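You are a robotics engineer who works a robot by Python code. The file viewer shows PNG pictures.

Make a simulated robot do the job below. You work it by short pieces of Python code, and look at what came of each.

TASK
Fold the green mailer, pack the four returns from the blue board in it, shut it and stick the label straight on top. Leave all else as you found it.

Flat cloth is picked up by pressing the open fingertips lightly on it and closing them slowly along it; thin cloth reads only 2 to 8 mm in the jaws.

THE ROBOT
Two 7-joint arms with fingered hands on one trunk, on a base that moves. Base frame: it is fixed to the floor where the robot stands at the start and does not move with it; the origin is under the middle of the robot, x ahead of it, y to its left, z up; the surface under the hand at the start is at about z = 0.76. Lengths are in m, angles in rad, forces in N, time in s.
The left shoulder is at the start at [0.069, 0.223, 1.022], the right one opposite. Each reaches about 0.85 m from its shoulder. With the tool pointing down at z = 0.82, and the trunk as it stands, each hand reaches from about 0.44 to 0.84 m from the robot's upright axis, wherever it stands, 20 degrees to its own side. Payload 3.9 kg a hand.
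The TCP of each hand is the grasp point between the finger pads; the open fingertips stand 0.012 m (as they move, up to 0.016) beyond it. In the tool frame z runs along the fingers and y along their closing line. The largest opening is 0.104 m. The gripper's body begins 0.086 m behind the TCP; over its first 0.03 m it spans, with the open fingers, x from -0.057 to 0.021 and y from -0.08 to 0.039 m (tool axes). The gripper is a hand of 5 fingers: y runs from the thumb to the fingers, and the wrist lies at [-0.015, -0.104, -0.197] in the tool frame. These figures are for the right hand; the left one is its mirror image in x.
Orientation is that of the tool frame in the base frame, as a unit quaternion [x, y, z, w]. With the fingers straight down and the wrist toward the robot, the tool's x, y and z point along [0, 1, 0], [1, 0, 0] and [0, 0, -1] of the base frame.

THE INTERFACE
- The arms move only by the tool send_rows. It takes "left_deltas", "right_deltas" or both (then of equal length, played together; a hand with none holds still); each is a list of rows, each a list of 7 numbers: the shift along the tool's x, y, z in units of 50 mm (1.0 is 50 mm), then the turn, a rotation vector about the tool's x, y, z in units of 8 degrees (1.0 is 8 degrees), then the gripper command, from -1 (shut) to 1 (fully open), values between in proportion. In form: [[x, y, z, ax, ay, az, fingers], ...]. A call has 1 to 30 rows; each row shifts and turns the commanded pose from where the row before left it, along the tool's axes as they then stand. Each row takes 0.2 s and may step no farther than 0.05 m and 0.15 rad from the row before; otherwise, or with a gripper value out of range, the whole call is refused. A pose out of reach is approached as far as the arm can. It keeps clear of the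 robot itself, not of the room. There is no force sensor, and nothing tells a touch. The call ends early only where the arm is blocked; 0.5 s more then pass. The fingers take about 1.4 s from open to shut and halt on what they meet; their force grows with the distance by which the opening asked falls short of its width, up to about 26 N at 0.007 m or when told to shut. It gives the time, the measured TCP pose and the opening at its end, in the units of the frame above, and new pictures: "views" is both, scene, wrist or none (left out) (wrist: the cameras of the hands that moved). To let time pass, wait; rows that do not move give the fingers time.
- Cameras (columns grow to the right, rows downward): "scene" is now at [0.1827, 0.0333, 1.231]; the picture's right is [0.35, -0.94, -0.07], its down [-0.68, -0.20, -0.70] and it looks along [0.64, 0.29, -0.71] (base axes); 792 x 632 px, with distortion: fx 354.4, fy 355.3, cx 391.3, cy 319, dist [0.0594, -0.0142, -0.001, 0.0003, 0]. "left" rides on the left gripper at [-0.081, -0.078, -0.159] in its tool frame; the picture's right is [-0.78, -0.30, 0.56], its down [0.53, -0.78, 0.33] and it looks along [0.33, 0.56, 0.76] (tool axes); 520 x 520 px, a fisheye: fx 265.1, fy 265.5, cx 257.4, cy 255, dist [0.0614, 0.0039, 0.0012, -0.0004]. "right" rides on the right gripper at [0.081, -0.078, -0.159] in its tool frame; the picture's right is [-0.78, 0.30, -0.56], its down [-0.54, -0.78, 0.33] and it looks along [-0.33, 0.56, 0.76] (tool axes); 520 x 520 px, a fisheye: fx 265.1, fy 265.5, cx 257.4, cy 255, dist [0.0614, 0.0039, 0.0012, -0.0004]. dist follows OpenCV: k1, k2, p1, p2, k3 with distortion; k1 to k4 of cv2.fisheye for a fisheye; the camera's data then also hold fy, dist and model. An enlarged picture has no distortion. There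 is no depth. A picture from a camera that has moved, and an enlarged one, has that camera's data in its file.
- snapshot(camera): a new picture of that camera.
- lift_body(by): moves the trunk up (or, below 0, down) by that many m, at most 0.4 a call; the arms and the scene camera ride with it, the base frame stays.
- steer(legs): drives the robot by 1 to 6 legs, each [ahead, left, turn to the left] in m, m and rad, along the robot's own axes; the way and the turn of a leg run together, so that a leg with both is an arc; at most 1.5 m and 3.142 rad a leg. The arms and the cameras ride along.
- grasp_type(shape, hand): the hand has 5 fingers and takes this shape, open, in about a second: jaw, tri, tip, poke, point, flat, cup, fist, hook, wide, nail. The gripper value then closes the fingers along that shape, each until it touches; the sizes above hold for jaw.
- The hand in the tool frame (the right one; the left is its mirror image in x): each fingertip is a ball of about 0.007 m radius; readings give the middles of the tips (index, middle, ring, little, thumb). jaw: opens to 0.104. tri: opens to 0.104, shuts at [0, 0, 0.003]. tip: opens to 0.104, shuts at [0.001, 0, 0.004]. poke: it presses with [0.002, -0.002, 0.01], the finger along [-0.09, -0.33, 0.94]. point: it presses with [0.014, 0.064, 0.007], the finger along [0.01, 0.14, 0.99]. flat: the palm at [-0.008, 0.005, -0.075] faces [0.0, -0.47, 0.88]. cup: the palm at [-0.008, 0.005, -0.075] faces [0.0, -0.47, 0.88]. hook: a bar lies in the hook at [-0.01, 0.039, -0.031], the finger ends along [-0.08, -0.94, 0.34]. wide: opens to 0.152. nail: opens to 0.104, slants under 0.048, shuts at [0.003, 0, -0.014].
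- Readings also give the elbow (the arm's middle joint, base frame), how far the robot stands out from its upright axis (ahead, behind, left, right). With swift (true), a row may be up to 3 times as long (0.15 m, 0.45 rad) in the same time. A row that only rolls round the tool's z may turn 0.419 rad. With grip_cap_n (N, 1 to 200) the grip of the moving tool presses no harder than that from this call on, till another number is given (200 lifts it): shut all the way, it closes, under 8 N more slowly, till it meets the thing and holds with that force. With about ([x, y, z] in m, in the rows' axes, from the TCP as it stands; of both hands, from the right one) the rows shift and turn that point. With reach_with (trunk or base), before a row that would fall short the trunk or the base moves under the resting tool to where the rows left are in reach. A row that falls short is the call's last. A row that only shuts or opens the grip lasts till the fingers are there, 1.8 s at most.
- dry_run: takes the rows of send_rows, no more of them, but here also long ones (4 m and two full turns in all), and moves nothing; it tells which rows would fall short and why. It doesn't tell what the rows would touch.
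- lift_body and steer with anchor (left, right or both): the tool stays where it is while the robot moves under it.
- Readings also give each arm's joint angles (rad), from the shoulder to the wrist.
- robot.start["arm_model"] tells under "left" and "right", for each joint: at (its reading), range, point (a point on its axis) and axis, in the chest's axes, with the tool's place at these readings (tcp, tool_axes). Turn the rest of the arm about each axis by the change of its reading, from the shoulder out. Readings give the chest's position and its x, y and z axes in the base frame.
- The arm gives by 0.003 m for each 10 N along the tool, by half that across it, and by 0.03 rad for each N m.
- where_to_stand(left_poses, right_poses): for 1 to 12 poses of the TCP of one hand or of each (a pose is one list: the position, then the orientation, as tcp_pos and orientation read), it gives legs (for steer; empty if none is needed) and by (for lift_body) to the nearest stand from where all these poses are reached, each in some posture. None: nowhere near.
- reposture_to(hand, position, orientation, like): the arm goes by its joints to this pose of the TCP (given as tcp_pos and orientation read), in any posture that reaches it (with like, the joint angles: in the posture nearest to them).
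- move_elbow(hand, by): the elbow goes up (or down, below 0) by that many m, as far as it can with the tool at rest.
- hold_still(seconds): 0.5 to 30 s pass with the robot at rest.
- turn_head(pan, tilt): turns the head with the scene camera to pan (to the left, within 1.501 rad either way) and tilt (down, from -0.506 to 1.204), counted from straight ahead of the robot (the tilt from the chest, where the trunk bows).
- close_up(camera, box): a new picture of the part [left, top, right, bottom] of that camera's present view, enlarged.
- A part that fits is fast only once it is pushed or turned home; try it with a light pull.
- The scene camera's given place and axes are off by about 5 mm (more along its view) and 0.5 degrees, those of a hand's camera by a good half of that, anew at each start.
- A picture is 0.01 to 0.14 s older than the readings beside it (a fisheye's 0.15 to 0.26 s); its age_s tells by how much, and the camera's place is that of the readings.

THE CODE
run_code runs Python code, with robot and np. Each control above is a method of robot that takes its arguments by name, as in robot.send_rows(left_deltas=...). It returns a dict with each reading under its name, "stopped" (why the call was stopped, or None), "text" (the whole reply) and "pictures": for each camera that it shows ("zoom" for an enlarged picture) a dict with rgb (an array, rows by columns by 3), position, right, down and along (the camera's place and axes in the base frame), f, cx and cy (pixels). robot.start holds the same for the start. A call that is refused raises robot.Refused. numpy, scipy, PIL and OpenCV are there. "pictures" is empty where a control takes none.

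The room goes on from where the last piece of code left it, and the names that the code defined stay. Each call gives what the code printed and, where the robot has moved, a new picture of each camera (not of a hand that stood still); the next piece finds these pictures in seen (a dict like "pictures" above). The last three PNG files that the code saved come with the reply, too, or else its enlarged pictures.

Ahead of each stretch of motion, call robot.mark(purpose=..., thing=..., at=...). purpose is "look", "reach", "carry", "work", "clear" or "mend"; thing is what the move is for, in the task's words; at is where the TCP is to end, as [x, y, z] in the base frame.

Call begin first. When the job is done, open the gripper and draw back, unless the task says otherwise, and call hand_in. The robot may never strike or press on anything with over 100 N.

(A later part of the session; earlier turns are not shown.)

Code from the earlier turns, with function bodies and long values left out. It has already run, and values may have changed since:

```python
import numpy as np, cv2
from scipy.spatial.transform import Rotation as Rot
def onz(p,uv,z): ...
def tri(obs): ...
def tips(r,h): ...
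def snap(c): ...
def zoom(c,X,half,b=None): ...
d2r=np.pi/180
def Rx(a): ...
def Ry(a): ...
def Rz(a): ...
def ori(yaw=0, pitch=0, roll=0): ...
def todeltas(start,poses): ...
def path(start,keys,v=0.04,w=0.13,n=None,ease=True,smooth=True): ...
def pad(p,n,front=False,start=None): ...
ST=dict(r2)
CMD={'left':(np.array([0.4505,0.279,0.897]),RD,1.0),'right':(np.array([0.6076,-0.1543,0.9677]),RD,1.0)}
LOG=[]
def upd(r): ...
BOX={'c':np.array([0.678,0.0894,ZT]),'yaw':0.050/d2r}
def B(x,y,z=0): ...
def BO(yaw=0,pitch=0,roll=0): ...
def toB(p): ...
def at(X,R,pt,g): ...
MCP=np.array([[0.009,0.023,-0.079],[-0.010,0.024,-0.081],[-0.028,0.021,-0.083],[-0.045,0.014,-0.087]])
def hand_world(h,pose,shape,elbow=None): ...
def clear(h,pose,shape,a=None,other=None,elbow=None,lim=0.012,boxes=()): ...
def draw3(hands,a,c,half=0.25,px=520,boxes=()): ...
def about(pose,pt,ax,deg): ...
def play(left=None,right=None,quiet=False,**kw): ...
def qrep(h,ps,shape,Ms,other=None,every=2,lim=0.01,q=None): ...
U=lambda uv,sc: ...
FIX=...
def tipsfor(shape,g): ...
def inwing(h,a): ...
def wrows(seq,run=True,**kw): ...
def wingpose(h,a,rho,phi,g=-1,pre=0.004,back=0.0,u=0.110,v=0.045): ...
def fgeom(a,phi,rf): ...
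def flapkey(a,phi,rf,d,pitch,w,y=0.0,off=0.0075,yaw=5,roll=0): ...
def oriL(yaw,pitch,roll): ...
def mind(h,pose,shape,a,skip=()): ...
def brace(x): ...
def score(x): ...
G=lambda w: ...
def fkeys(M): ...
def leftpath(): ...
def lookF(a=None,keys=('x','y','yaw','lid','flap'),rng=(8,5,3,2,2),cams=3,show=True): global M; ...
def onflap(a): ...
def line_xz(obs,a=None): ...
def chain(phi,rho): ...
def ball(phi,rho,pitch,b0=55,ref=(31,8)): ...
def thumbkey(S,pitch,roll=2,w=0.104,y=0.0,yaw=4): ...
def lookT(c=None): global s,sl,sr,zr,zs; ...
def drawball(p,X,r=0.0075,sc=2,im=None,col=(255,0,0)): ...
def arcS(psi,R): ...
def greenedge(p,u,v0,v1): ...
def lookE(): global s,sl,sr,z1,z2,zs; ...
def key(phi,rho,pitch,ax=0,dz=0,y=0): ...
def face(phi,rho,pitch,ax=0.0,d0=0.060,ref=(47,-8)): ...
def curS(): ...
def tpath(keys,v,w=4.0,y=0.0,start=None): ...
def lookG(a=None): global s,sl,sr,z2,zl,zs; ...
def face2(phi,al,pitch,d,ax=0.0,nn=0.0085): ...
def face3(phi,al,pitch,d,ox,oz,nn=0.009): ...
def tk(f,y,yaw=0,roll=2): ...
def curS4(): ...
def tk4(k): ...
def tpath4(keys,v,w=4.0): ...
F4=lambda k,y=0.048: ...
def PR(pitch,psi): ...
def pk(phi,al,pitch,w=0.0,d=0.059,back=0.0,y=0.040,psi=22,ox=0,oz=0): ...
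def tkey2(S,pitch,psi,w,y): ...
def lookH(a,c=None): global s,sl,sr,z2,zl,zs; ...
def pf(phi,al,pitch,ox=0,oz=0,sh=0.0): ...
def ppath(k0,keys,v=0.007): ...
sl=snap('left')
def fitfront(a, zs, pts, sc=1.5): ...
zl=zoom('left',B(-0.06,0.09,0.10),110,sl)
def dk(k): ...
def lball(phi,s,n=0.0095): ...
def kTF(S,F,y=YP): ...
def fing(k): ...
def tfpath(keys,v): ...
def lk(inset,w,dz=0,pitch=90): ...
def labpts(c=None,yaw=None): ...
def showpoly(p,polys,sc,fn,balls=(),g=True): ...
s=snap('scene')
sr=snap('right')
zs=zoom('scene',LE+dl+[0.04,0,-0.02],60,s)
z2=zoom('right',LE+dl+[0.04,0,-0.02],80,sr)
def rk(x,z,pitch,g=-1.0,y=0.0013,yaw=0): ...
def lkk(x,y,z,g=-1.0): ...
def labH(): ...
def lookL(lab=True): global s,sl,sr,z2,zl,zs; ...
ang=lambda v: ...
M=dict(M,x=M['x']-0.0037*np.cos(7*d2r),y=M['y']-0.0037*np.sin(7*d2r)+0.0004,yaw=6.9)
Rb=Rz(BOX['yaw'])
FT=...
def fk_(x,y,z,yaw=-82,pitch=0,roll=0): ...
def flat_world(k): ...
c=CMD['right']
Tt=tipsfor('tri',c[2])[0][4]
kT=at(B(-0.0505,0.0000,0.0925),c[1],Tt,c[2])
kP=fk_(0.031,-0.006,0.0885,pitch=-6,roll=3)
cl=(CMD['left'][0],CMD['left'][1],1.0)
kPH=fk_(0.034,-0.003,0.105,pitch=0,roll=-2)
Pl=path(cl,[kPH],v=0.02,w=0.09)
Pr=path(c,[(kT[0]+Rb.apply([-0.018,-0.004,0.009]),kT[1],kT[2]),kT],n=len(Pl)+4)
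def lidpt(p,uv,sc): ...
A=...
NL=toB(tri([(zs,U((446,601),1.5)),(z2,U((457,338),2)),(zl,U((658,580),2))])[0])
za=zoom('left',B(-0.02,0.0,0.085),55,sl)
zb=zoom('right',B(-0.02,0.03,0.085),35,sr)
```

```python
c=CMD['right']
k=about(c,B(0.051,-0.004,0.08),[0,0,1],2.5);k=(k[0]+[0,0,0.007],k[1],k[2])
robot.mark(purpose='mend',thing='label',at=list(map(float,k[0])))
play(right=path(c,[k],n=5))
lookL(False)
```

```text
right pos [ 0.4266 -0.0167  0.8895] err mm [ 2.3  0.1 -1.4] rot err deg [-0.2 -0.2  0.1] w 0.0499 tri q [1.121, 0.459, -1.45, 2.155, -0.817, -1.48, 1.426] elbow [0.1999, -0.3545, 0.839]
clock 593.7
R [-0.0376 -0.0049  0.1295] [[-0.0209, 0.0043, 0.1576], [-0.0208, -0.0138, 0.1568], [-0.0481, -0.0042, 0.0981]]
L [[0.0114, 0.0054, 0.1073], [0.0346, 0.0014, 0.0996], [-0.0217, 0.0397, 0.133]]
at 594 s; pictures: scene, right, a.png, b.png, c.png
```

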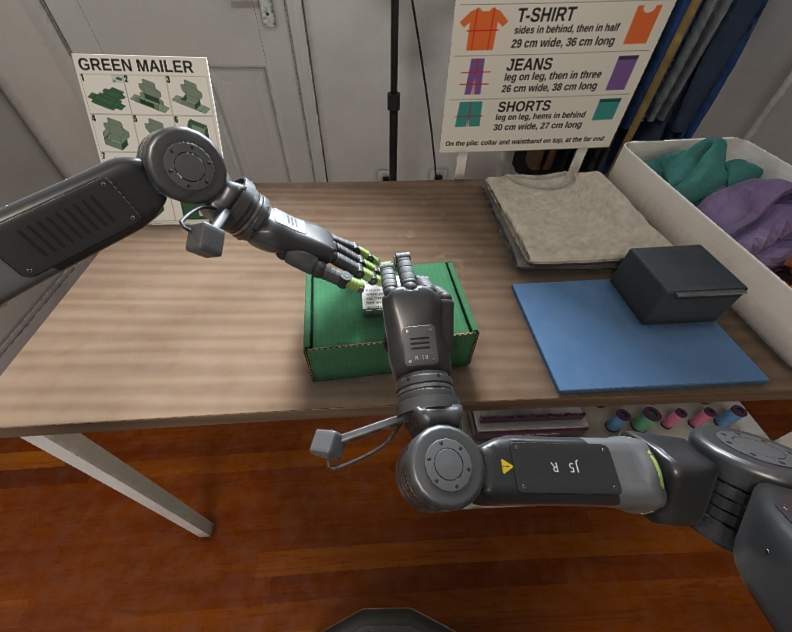

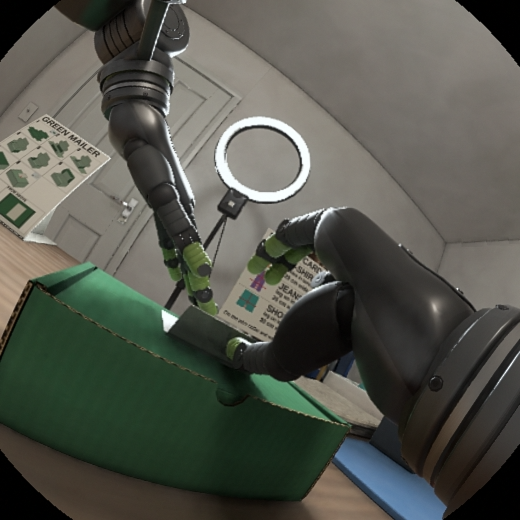

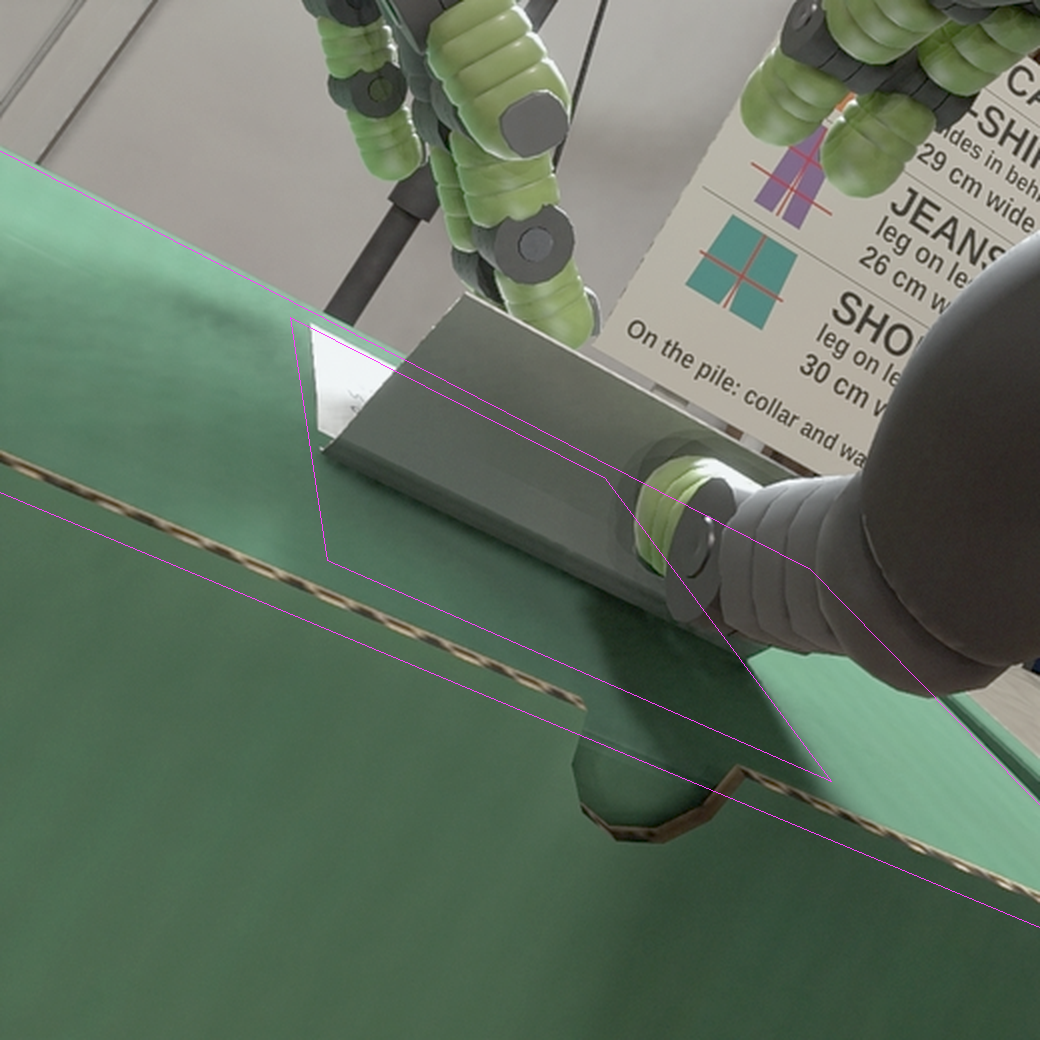

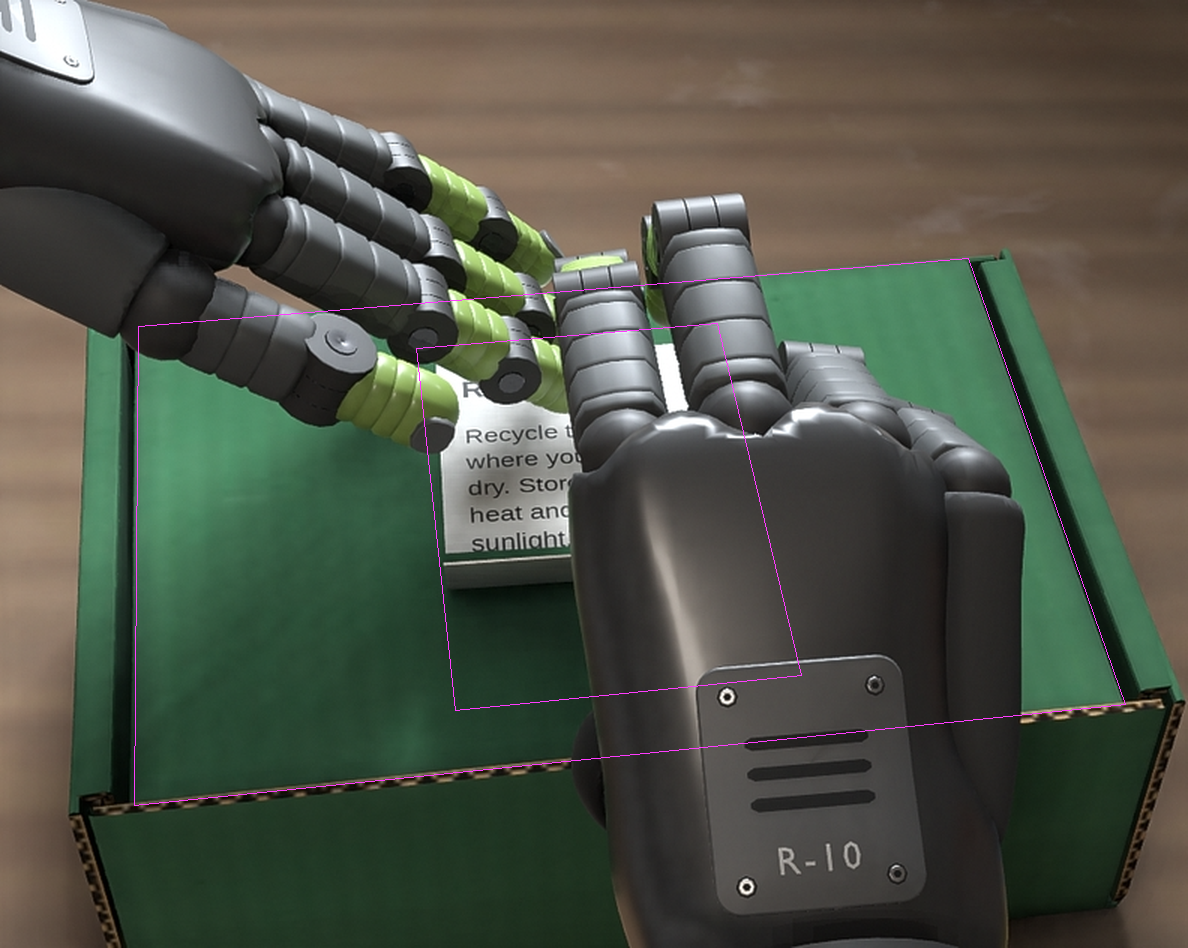

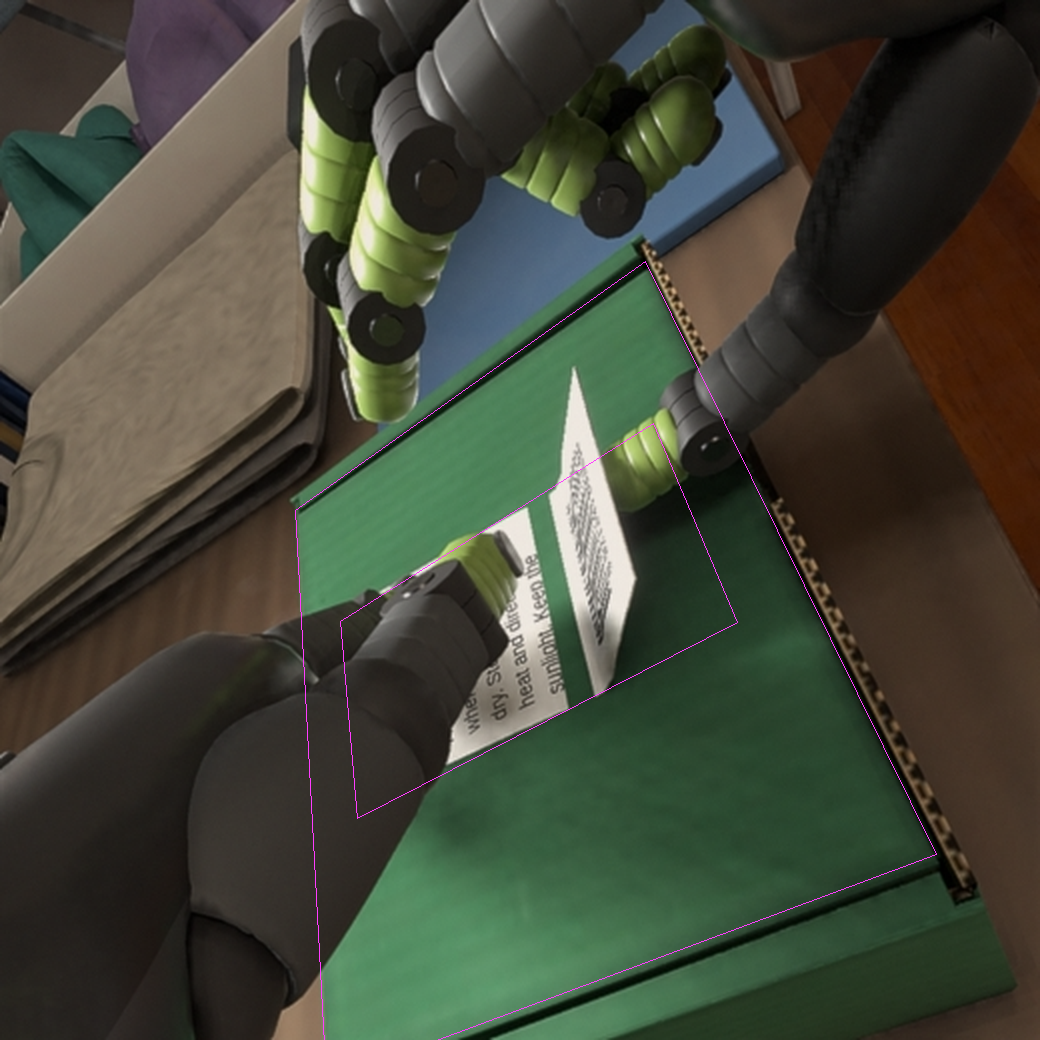

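```python
c=CMD['right'];cl=CMD['left']
kP=fk_(0.030,-0.004,0.0850,pitch=0,roll=-2)
Pl=path(cl,[kP],n=7)
k=(c[0]+Rb.apply([-0.028,0,0]),c[1],c[2])
robot.mark(purpose='work',thing='label',at=list(map(float,kP[0])))
play(left=Pl);print(toB(tips(ST,'left')).round(4).tolist())
robot.mark(purpose='clear',thing='label',at=list(map(float,k[0])))
play(right=path(c,[k],n=6))
lookL(False)
```

```text
left pos [0.4553 0.0906 0.8244] err mm [ 0.6 -1.3 -1.4] rot err deg [-0.3  0.   0.1] w 0.0 flat q [1.635, 0.663, -1.349, 1.503, 1.796, -1.141, -0.536] elbow [0.2296, 0.4054, 0.987]
clock 595.8
[[0.007, 0.003, 0.0875], [0.0296, -0.0062, 0.0878], [0.051, 0.007, 0.0878], [0.0693, 0.0329, 0.0959], [-0.0261, 0.0374, 0.1131]]
right pos [ 0.3981 -0.0209  0.8896] err mm [ 1.6 -0.7 -1.3] rot err deg [-0.1 -0.1  0. ] w 0.0499 tri q [1.091, 0.464, -1.482, 2.234, -0.859, -1.543, 1.388] elbow [0.1918, -0.3551, 0.8303]
clock 597.5
R [-0.0664 -0.0056  0.1296] [[-0.0496, 0.0034, 0.1577], [-0.0496, -0.0146, 0.1569], [-0.0769, -0.0048, 0.0982]]
L [[0.0062, 0.0039, 0.0902], [0.0286, -0.0026, 0.0856], [-0.0273, 0.0383, 0.1157]]
at 598 s; pictures: scene, right, left, a.png, b.png, c.png
```

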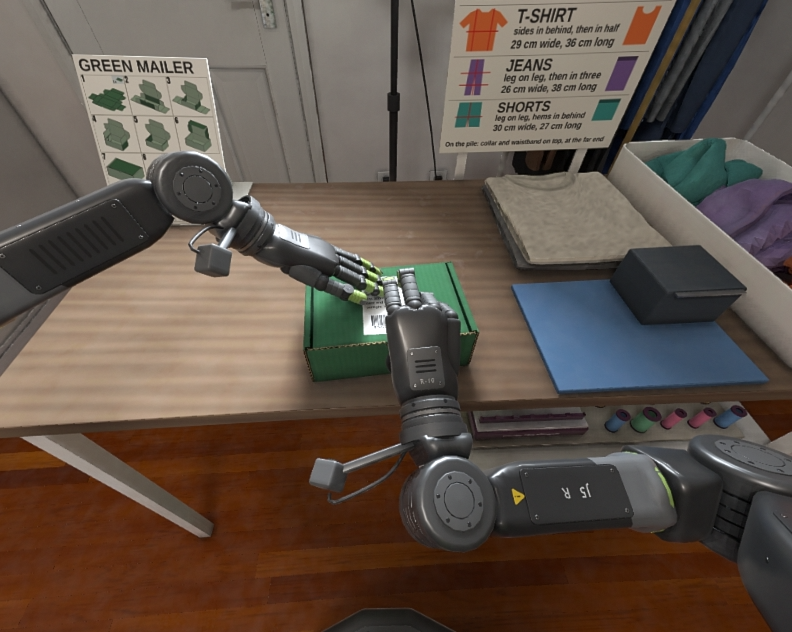

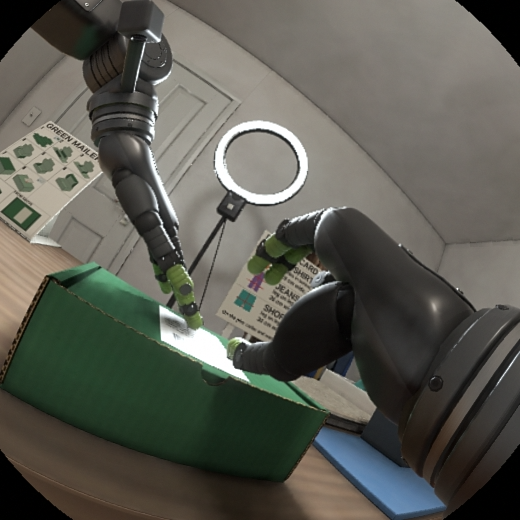

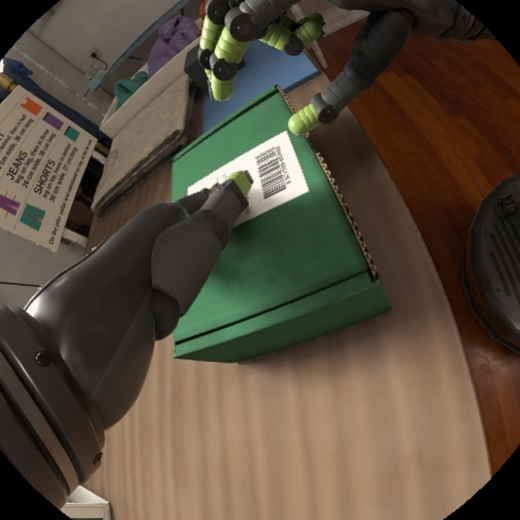

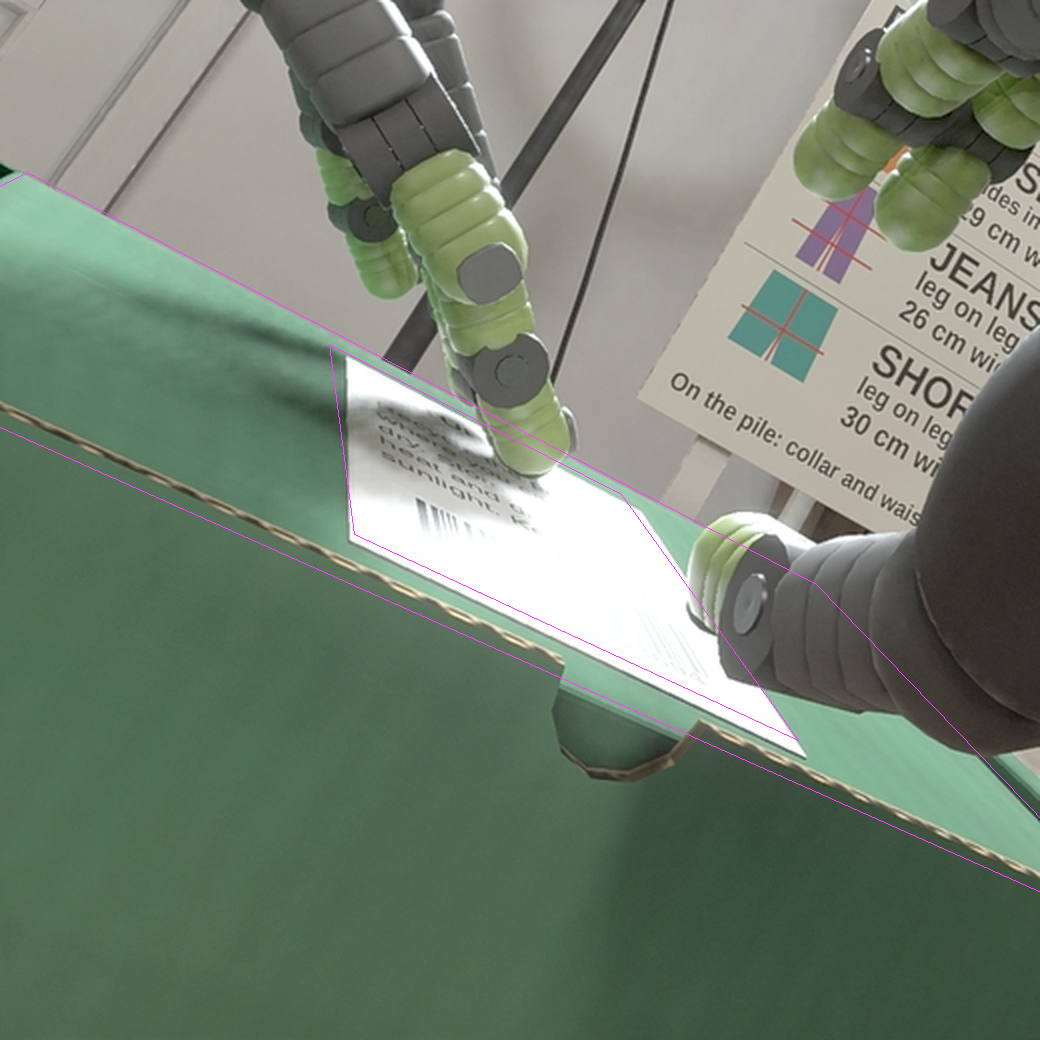

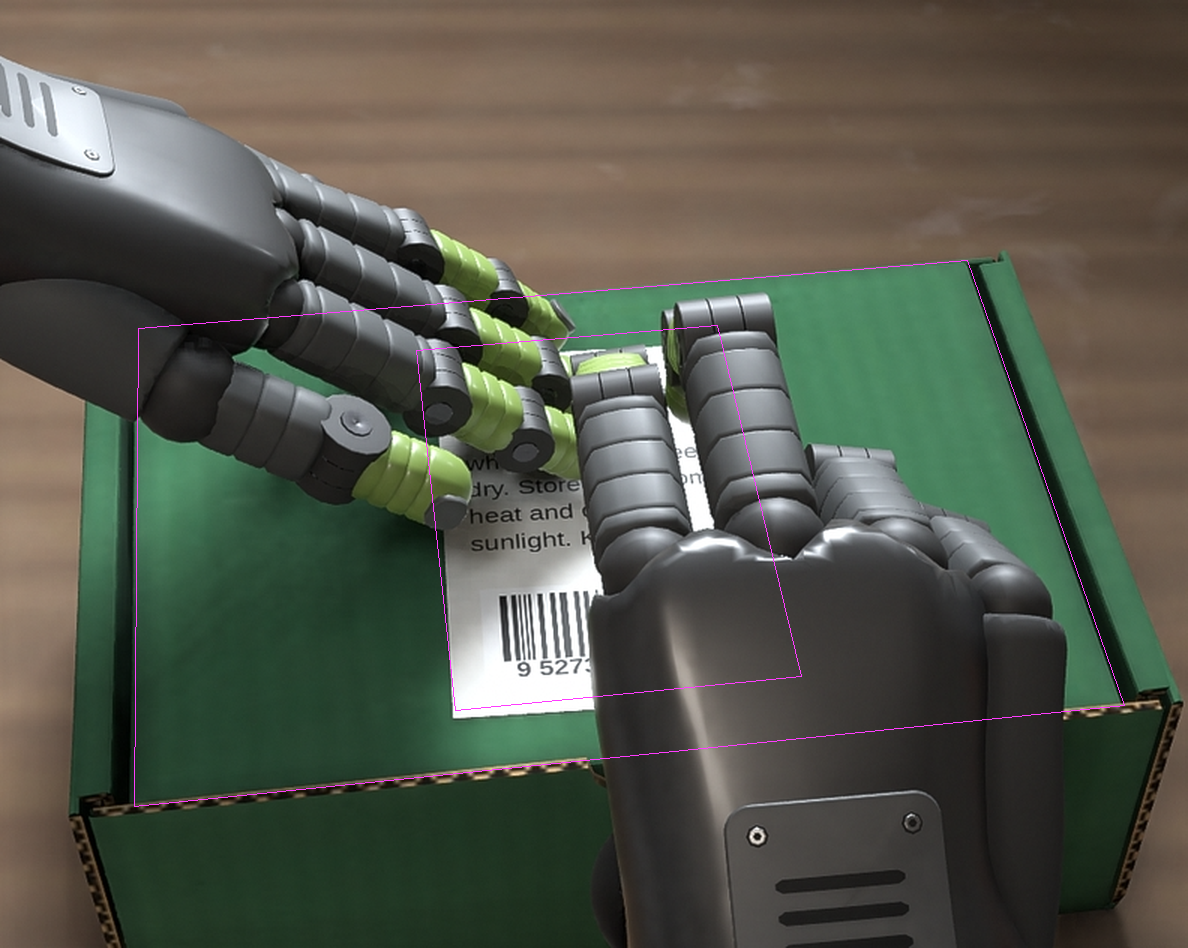

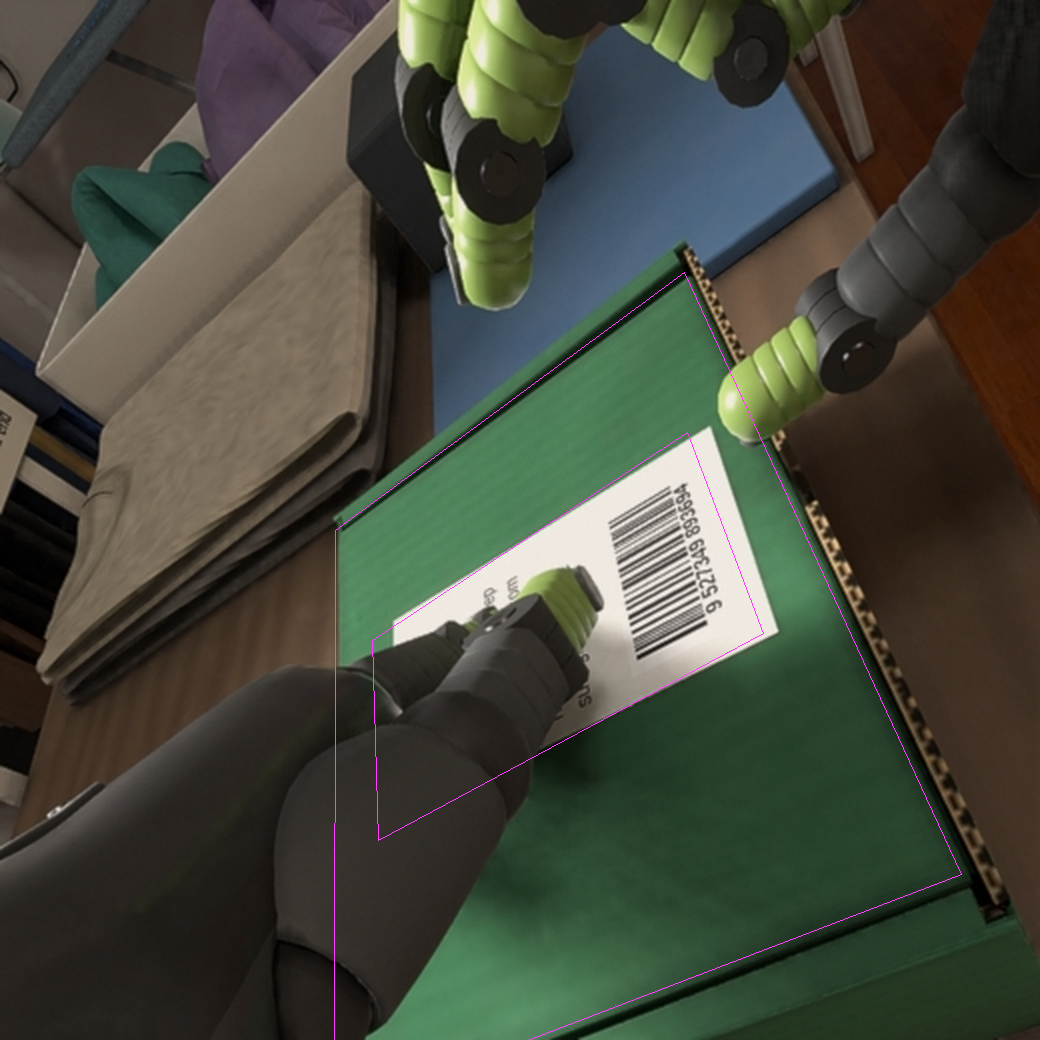

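```python
c=CMD['right'];cl=CMD['left']
kE=(np.array([0.395,-0.27,0.925]),ori(0,82,0),1.0)
Pr=path(c,[(B(-0.082,-0.05,0.150),BO(-1,68,0),G(0.07)),kE],v=0.03)
kP2=fk_(0.030,-0.002,0.0770,pitch=0,roll=-2)
Pl=path(cl,[kP2],n=5)
for p in Pr: print(p[0].round(3),clear('right',p,'tri',M,other=flat_world(cl),boxes=FIX[:3]))
print(robot.dry_run(left_deltas=todeltas(cl,pad(Pl,len(Pr))),right_deltas=todeltas(c,Pr))['text'][:100])
robot.mark(purpose='work',thing='label',at=list(map(float,kP2[0])))
play(left=Pl,right=Pr);print(toB(tips(ST,'left')).round(4).tolist(),ST['left_fingertips'])
s=snap('scene');zs=zoom('scene',B(0,0,0.08),75,s);showpoly(zs,[],1.5,'a',g=False)
```

```text
Traceback (most recent call last):
  File "code356", line 6, in <module>
    for p in Pr: print(p[0].round(3),clear('right',p,'tri',M,other=flat_world(cl),boxes=FIX[:3]))
                                     ~~~~~^^^^^^^^^^^^^^^^^^^^^^^^^^^^^^^^^^^^^^^^^^^^^^^^^^^^^^
  File "code46", line 14, in hand_spheres
    def hand_spheres(shape,g): return FLS if shape=='flat' else _hs(shape,g)
                                                                ~~~^^^^^^^^^
IndexError: invalid index to scalar variable.
at 598 s; pictures: none, as the robot has not moved
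```

```python
FL=[(0.046,0.025,0.019),(0.048,0.026,0.019),(0.046,0.025,0.019),(0.041,0.022,0.018)]
bad=False
for p in Pr:
    t=clear('right',p,'tri',M,other=flat_world(cl),boxes=FIX[:3],lim=0.004);print(p[0].round(3),t);bad|=any(k in t for k in('lid','front','table','printer','board'))
txt=robot.dry_run(left_deltas=todeltas(cl,pad(Pl,len(Pr))),right_deltas=todeltas(c,Pr))['text'];print(txt[:100])
if not bad and txt.startswith('every'):
    robot.mark(purpose='work',thing='label',at=list(map(float,kP2[0])))
    play(left=Pl,right=Pr);print(toB(tips(ST,'left')).round(4).tolist(),ST['left_fingertips'])
    s=snap('scene');zs=zoom('scene',B(0,0,0.08),75,s);showpoly(zs,[],1.5,'a',g=False)
```

```text
[ 0.393 -0.033  0.897] 
[ 0.388 -0.059  0.908] 
[ 0.388 -0.085  0.913] 
[ 0.388 -0.113  0.916] 
[ 0.388 -0.14   0.919] 
[ 0.389 -0.168  0.921] 
[ 0.39  -0.197  0.923] 
[ 0.391 -0.225  0.924] 
[ 0.394 -0.255  0.925] 
[ 0.395 -0.27   0.925] 
every row is in reach
left fingertips at the last pose, as now bent (base frame): [[0.469, -0.001, 0
left pos [0.4556 0.09   0.8209] err mm [ 1.2 -3.9  3.1] rot err deg [-1.4 -0.6  0.1] w 0.0 flat q [1.613, 0.674, -1.342, 1.504, 1.799, -1.114, -0.557] elbow [0.2247, 0.408, 0.9848]
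right pos [ 0.3969 -0.2694  0.9242] err mm [ 1.9  0.6 -0.8] rot err deg [0.1 0.2 0.2] w 0.0974 tri q [0.998, 1.269, -1.433, 2.309, -1.223, -1.326, 2.054] elbow [0.0408, -0.538, 0.9441]
clock 600.7
[[0.0057, 0.0017, 0.0888], [0.0303, -0.0059, 0.084], [0.0511, 0.0069, 0.0865], [0.0685, 0.0331, 0.0938], [-0.0263, 0.0377, 0.1106]] [[-0.0126, 0.0959, -0.025], [0.0108, 0.1067, -0.0207], [0.0331, 0.097, -0.0241], [0.0538, 0.0737, -0.0327], [-0.0399, 0.0563, -0.047]]
at 602 s; pictures: scene, right, left, a.png
```

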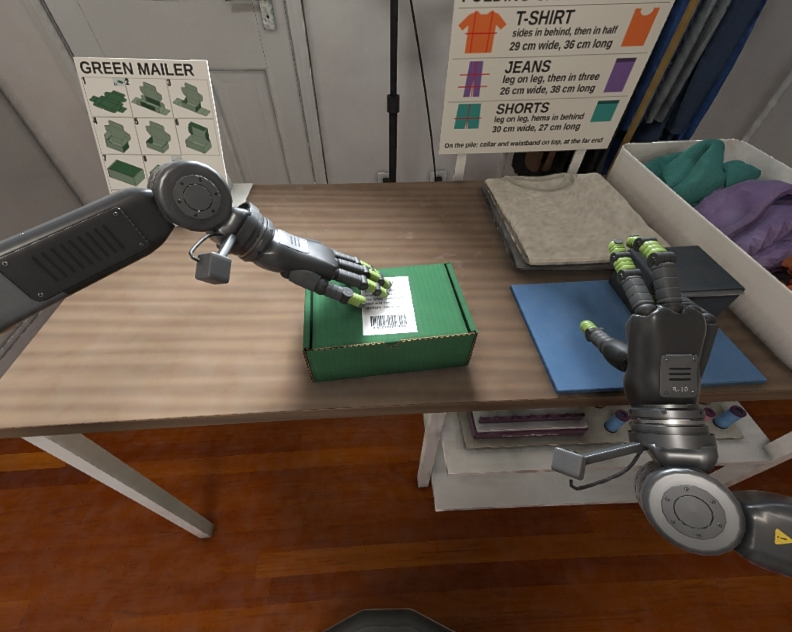

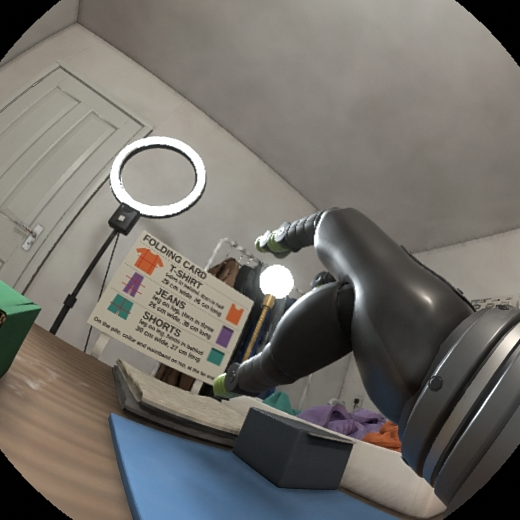

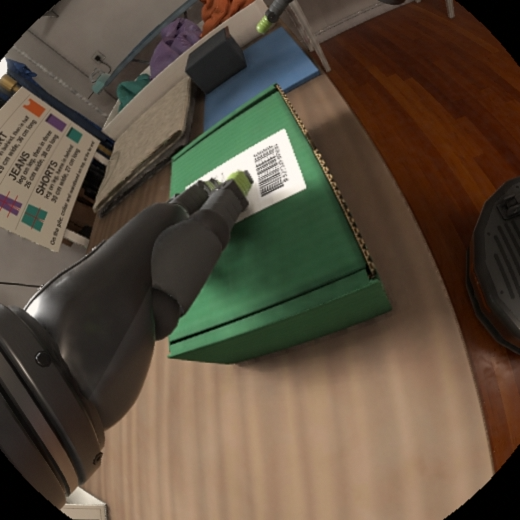

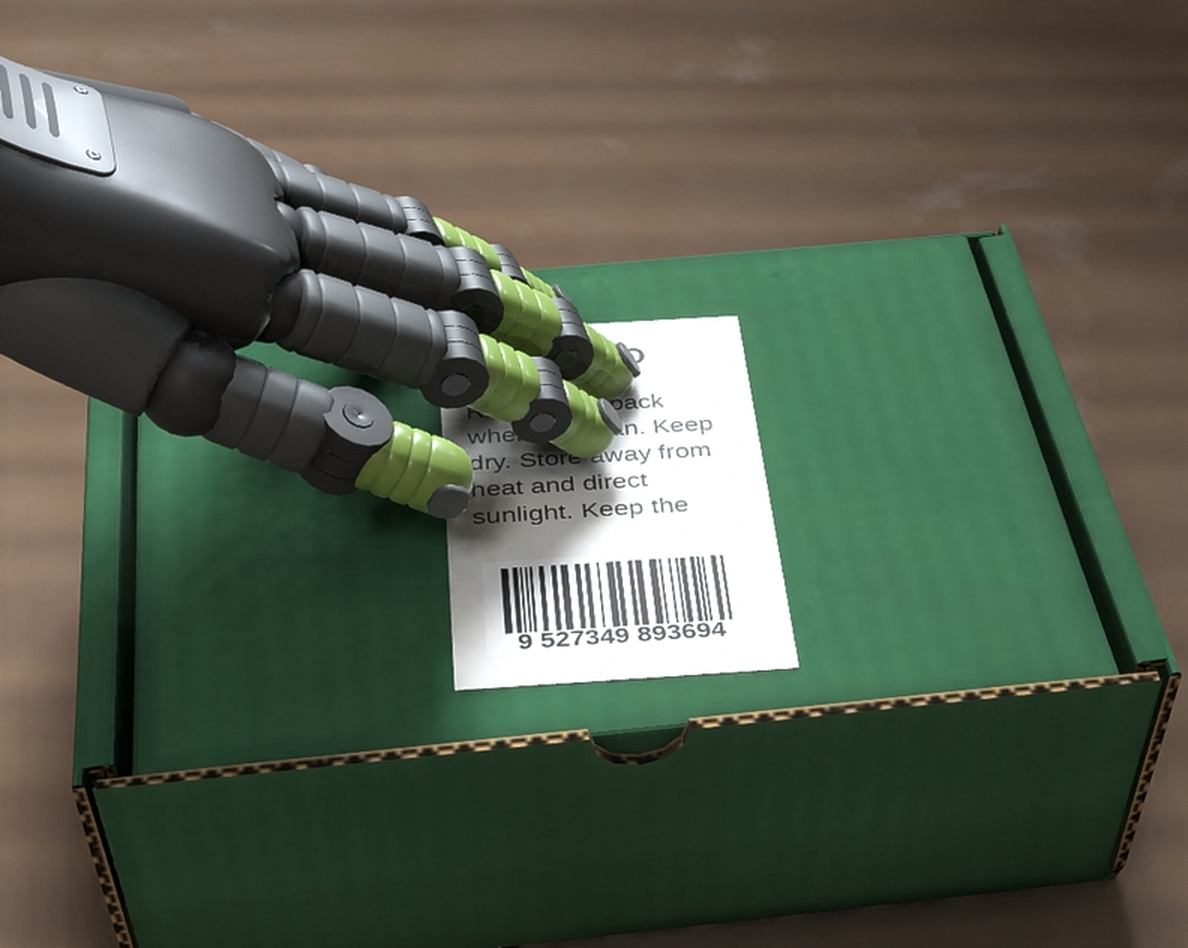

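```python
cl=CMD['left'];f=lambda x,y,z:fk_(x,y,z,pitch=0,roll=-2)
kN=f(-0.033,-0.002,0.0760)
Pl=path(cl,[f(0.029,-0.002,0.096),f(0.000,-0.002,0.104),f(-0.032,-0.002,0.096)],v=0.013)+[f(-0.033,-0.002,z) for z in (0.090,0.085,0.081,0.078,0.076,0.076,0.076)]
txt=robot.dry_run(left_deltas=todeltas(cl,Pl))['text'];print(txt[:60],len(Pl))
robot.mark(purpose='work',thing='label',at=list(map(float,kN[0])))
play(left=Pl);print(toB(tips(ST,'left')).round(4).tolist(),ST['left_fingertips'])
s=snap('scene');zs=zoom('scene',B(0,0,0.08),75,s);showpoly(zs,[],1.5,'a',g=False)
```

```text
every row is in reach
left fingertips at the last pose, as n 15
left pos [0.3917 0.0848 0.8192] err mm [-0.2 -1.5  2.4] rot err deg [-1.2 -0.4 -0. ] w 0.0 flat q [1.611, 0.787, -1.37, 1.794, 1.726, -1.054, -0.365] elbow [0.202, 0.4388, 0.9823]
clock 607.8
[[-0.0585, 0.0041, 0.0867], [-0.0338, -0.0044, 0.0836], [-0.0134, 0.0076, 0.0843], [0.0044, 0.0354, 0.0917], [-0.0903, 0.0401, 0.1087]] [[-0.0126, 0.0959, -0.025], [0.0108, 0.1076, -0.0224], [0.0326, 0.0986, -0.024], [0.0538, 0.0737, -0.0327], [-0.0399, 0.0563, -0.047]]
at 609 s; pictures: scene, left, a.png
```

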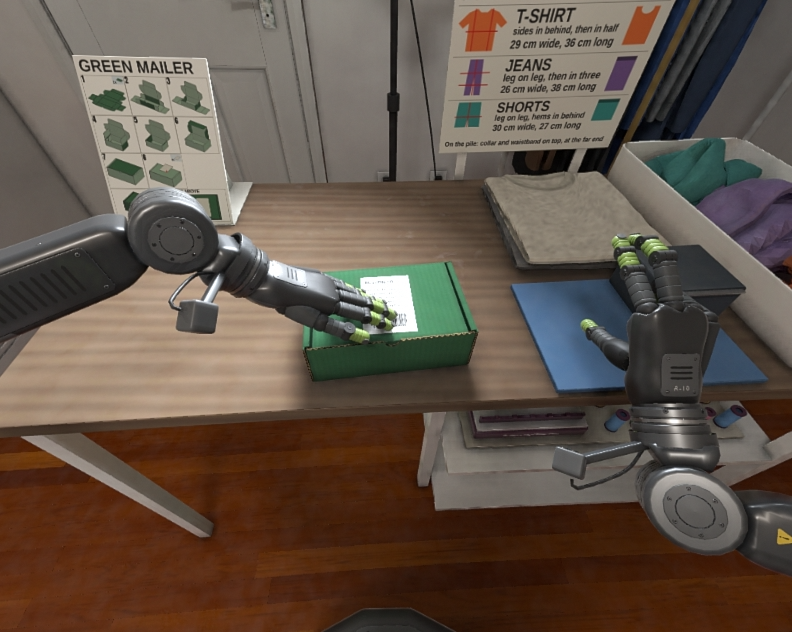

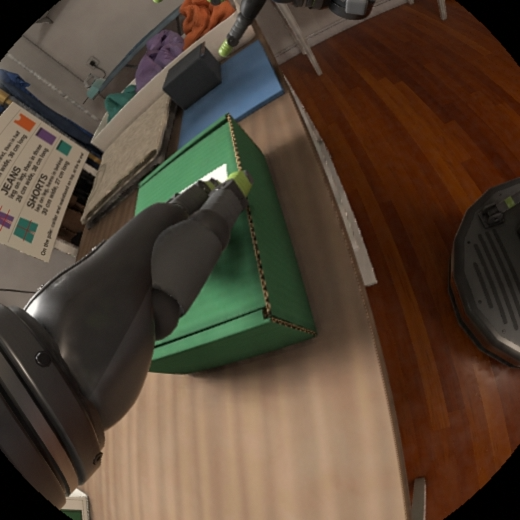

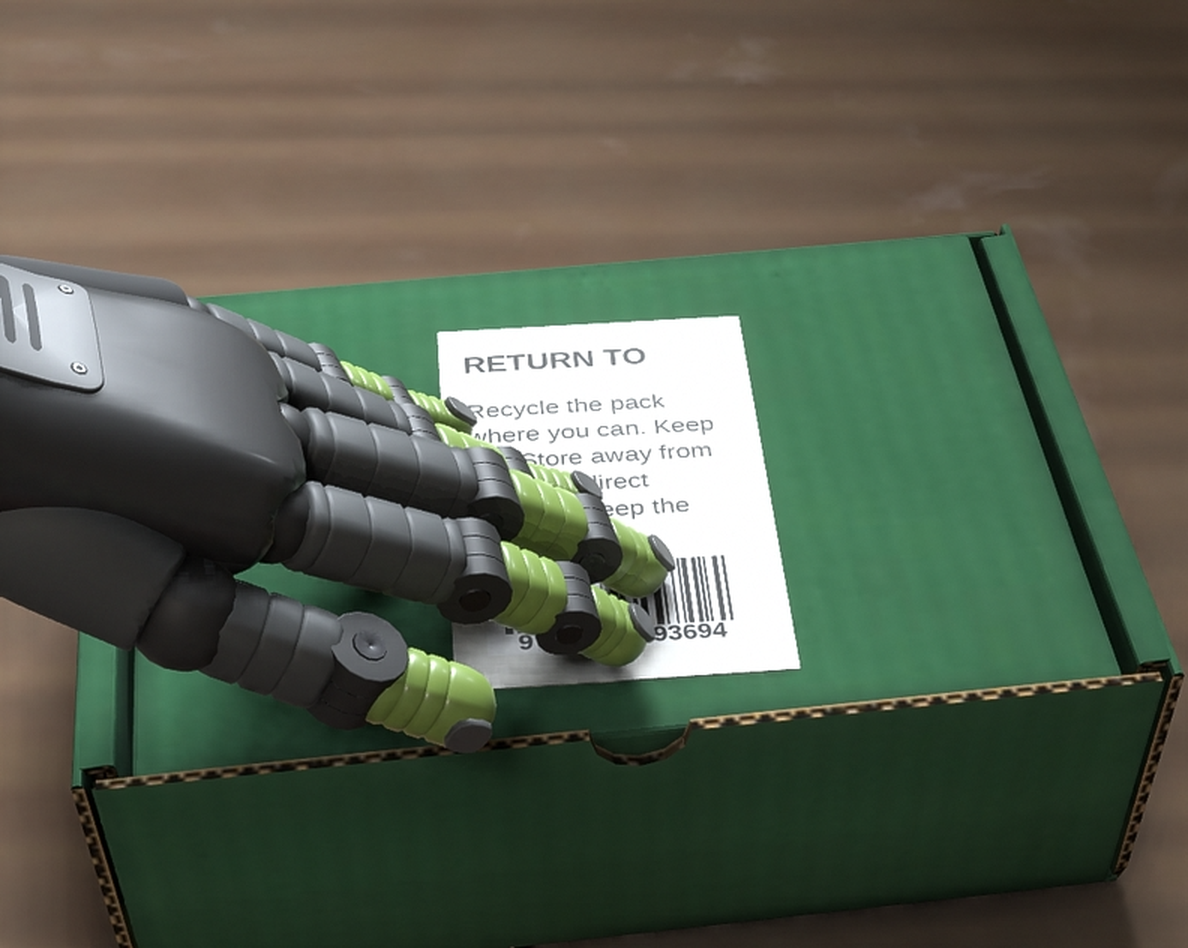

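```python
cl=CMD['left']
kZ=fk_(-0.025,0.165,0.165,yaw=-70,pitch=8,roll=-2)
Pl=path(cl,[f(-0.033,0.000,0.108),kZ],v=0.024)
txt=robot.dry_run(left_deltas=todeltas(cl,Pl))['text'];print(txt[:60],len(Pl))
E=np.array([r['left_elbow'] for r in LOG]);print(E[np.argsort(-E[:,1])[:3]])
if txt.startswith('every'):
    robot.mark(purpose='clear',thing='label',at=list(map(float,kZ[0])))
    play(left=Pl)
    s=snap('scene');sl=snap('left');sr=snap('right')
    zs=zoom('scene',B(0,0,0.06),85,s);showpoly(zs,[],1.5,'a',g=False)
    zl=zoom('left',B(0,0,0.07),80,sl);showpoly(zl,[],2,'b')
    z2=zoom('right',B(0,-0.08,0.06),80,sr);showpoly(z2,[],2,'c')
```

```text
every row is in reach
left fingertips at the last pose, as n 9
[[-0.128   0.5781  0.834 ]
 [-0.0179  0.5588  0.8511]
 [ 0.0767  0.5517  1.0185]]
left pos [0.3605 0.2427 0.8904] err mm [-1.1  3.2 -0.8] rot err deg [-0.2 -0.2  0.2] w 0.0 flat q [1.578, 1.285, -1.175, 1.925, 1.986, -1.087, -0.517] elbow [0.0669, 0.5267, 1.0096]
clock 613.5
at 618 s; pictures: scene, left, a.png, b.png, c.png
```

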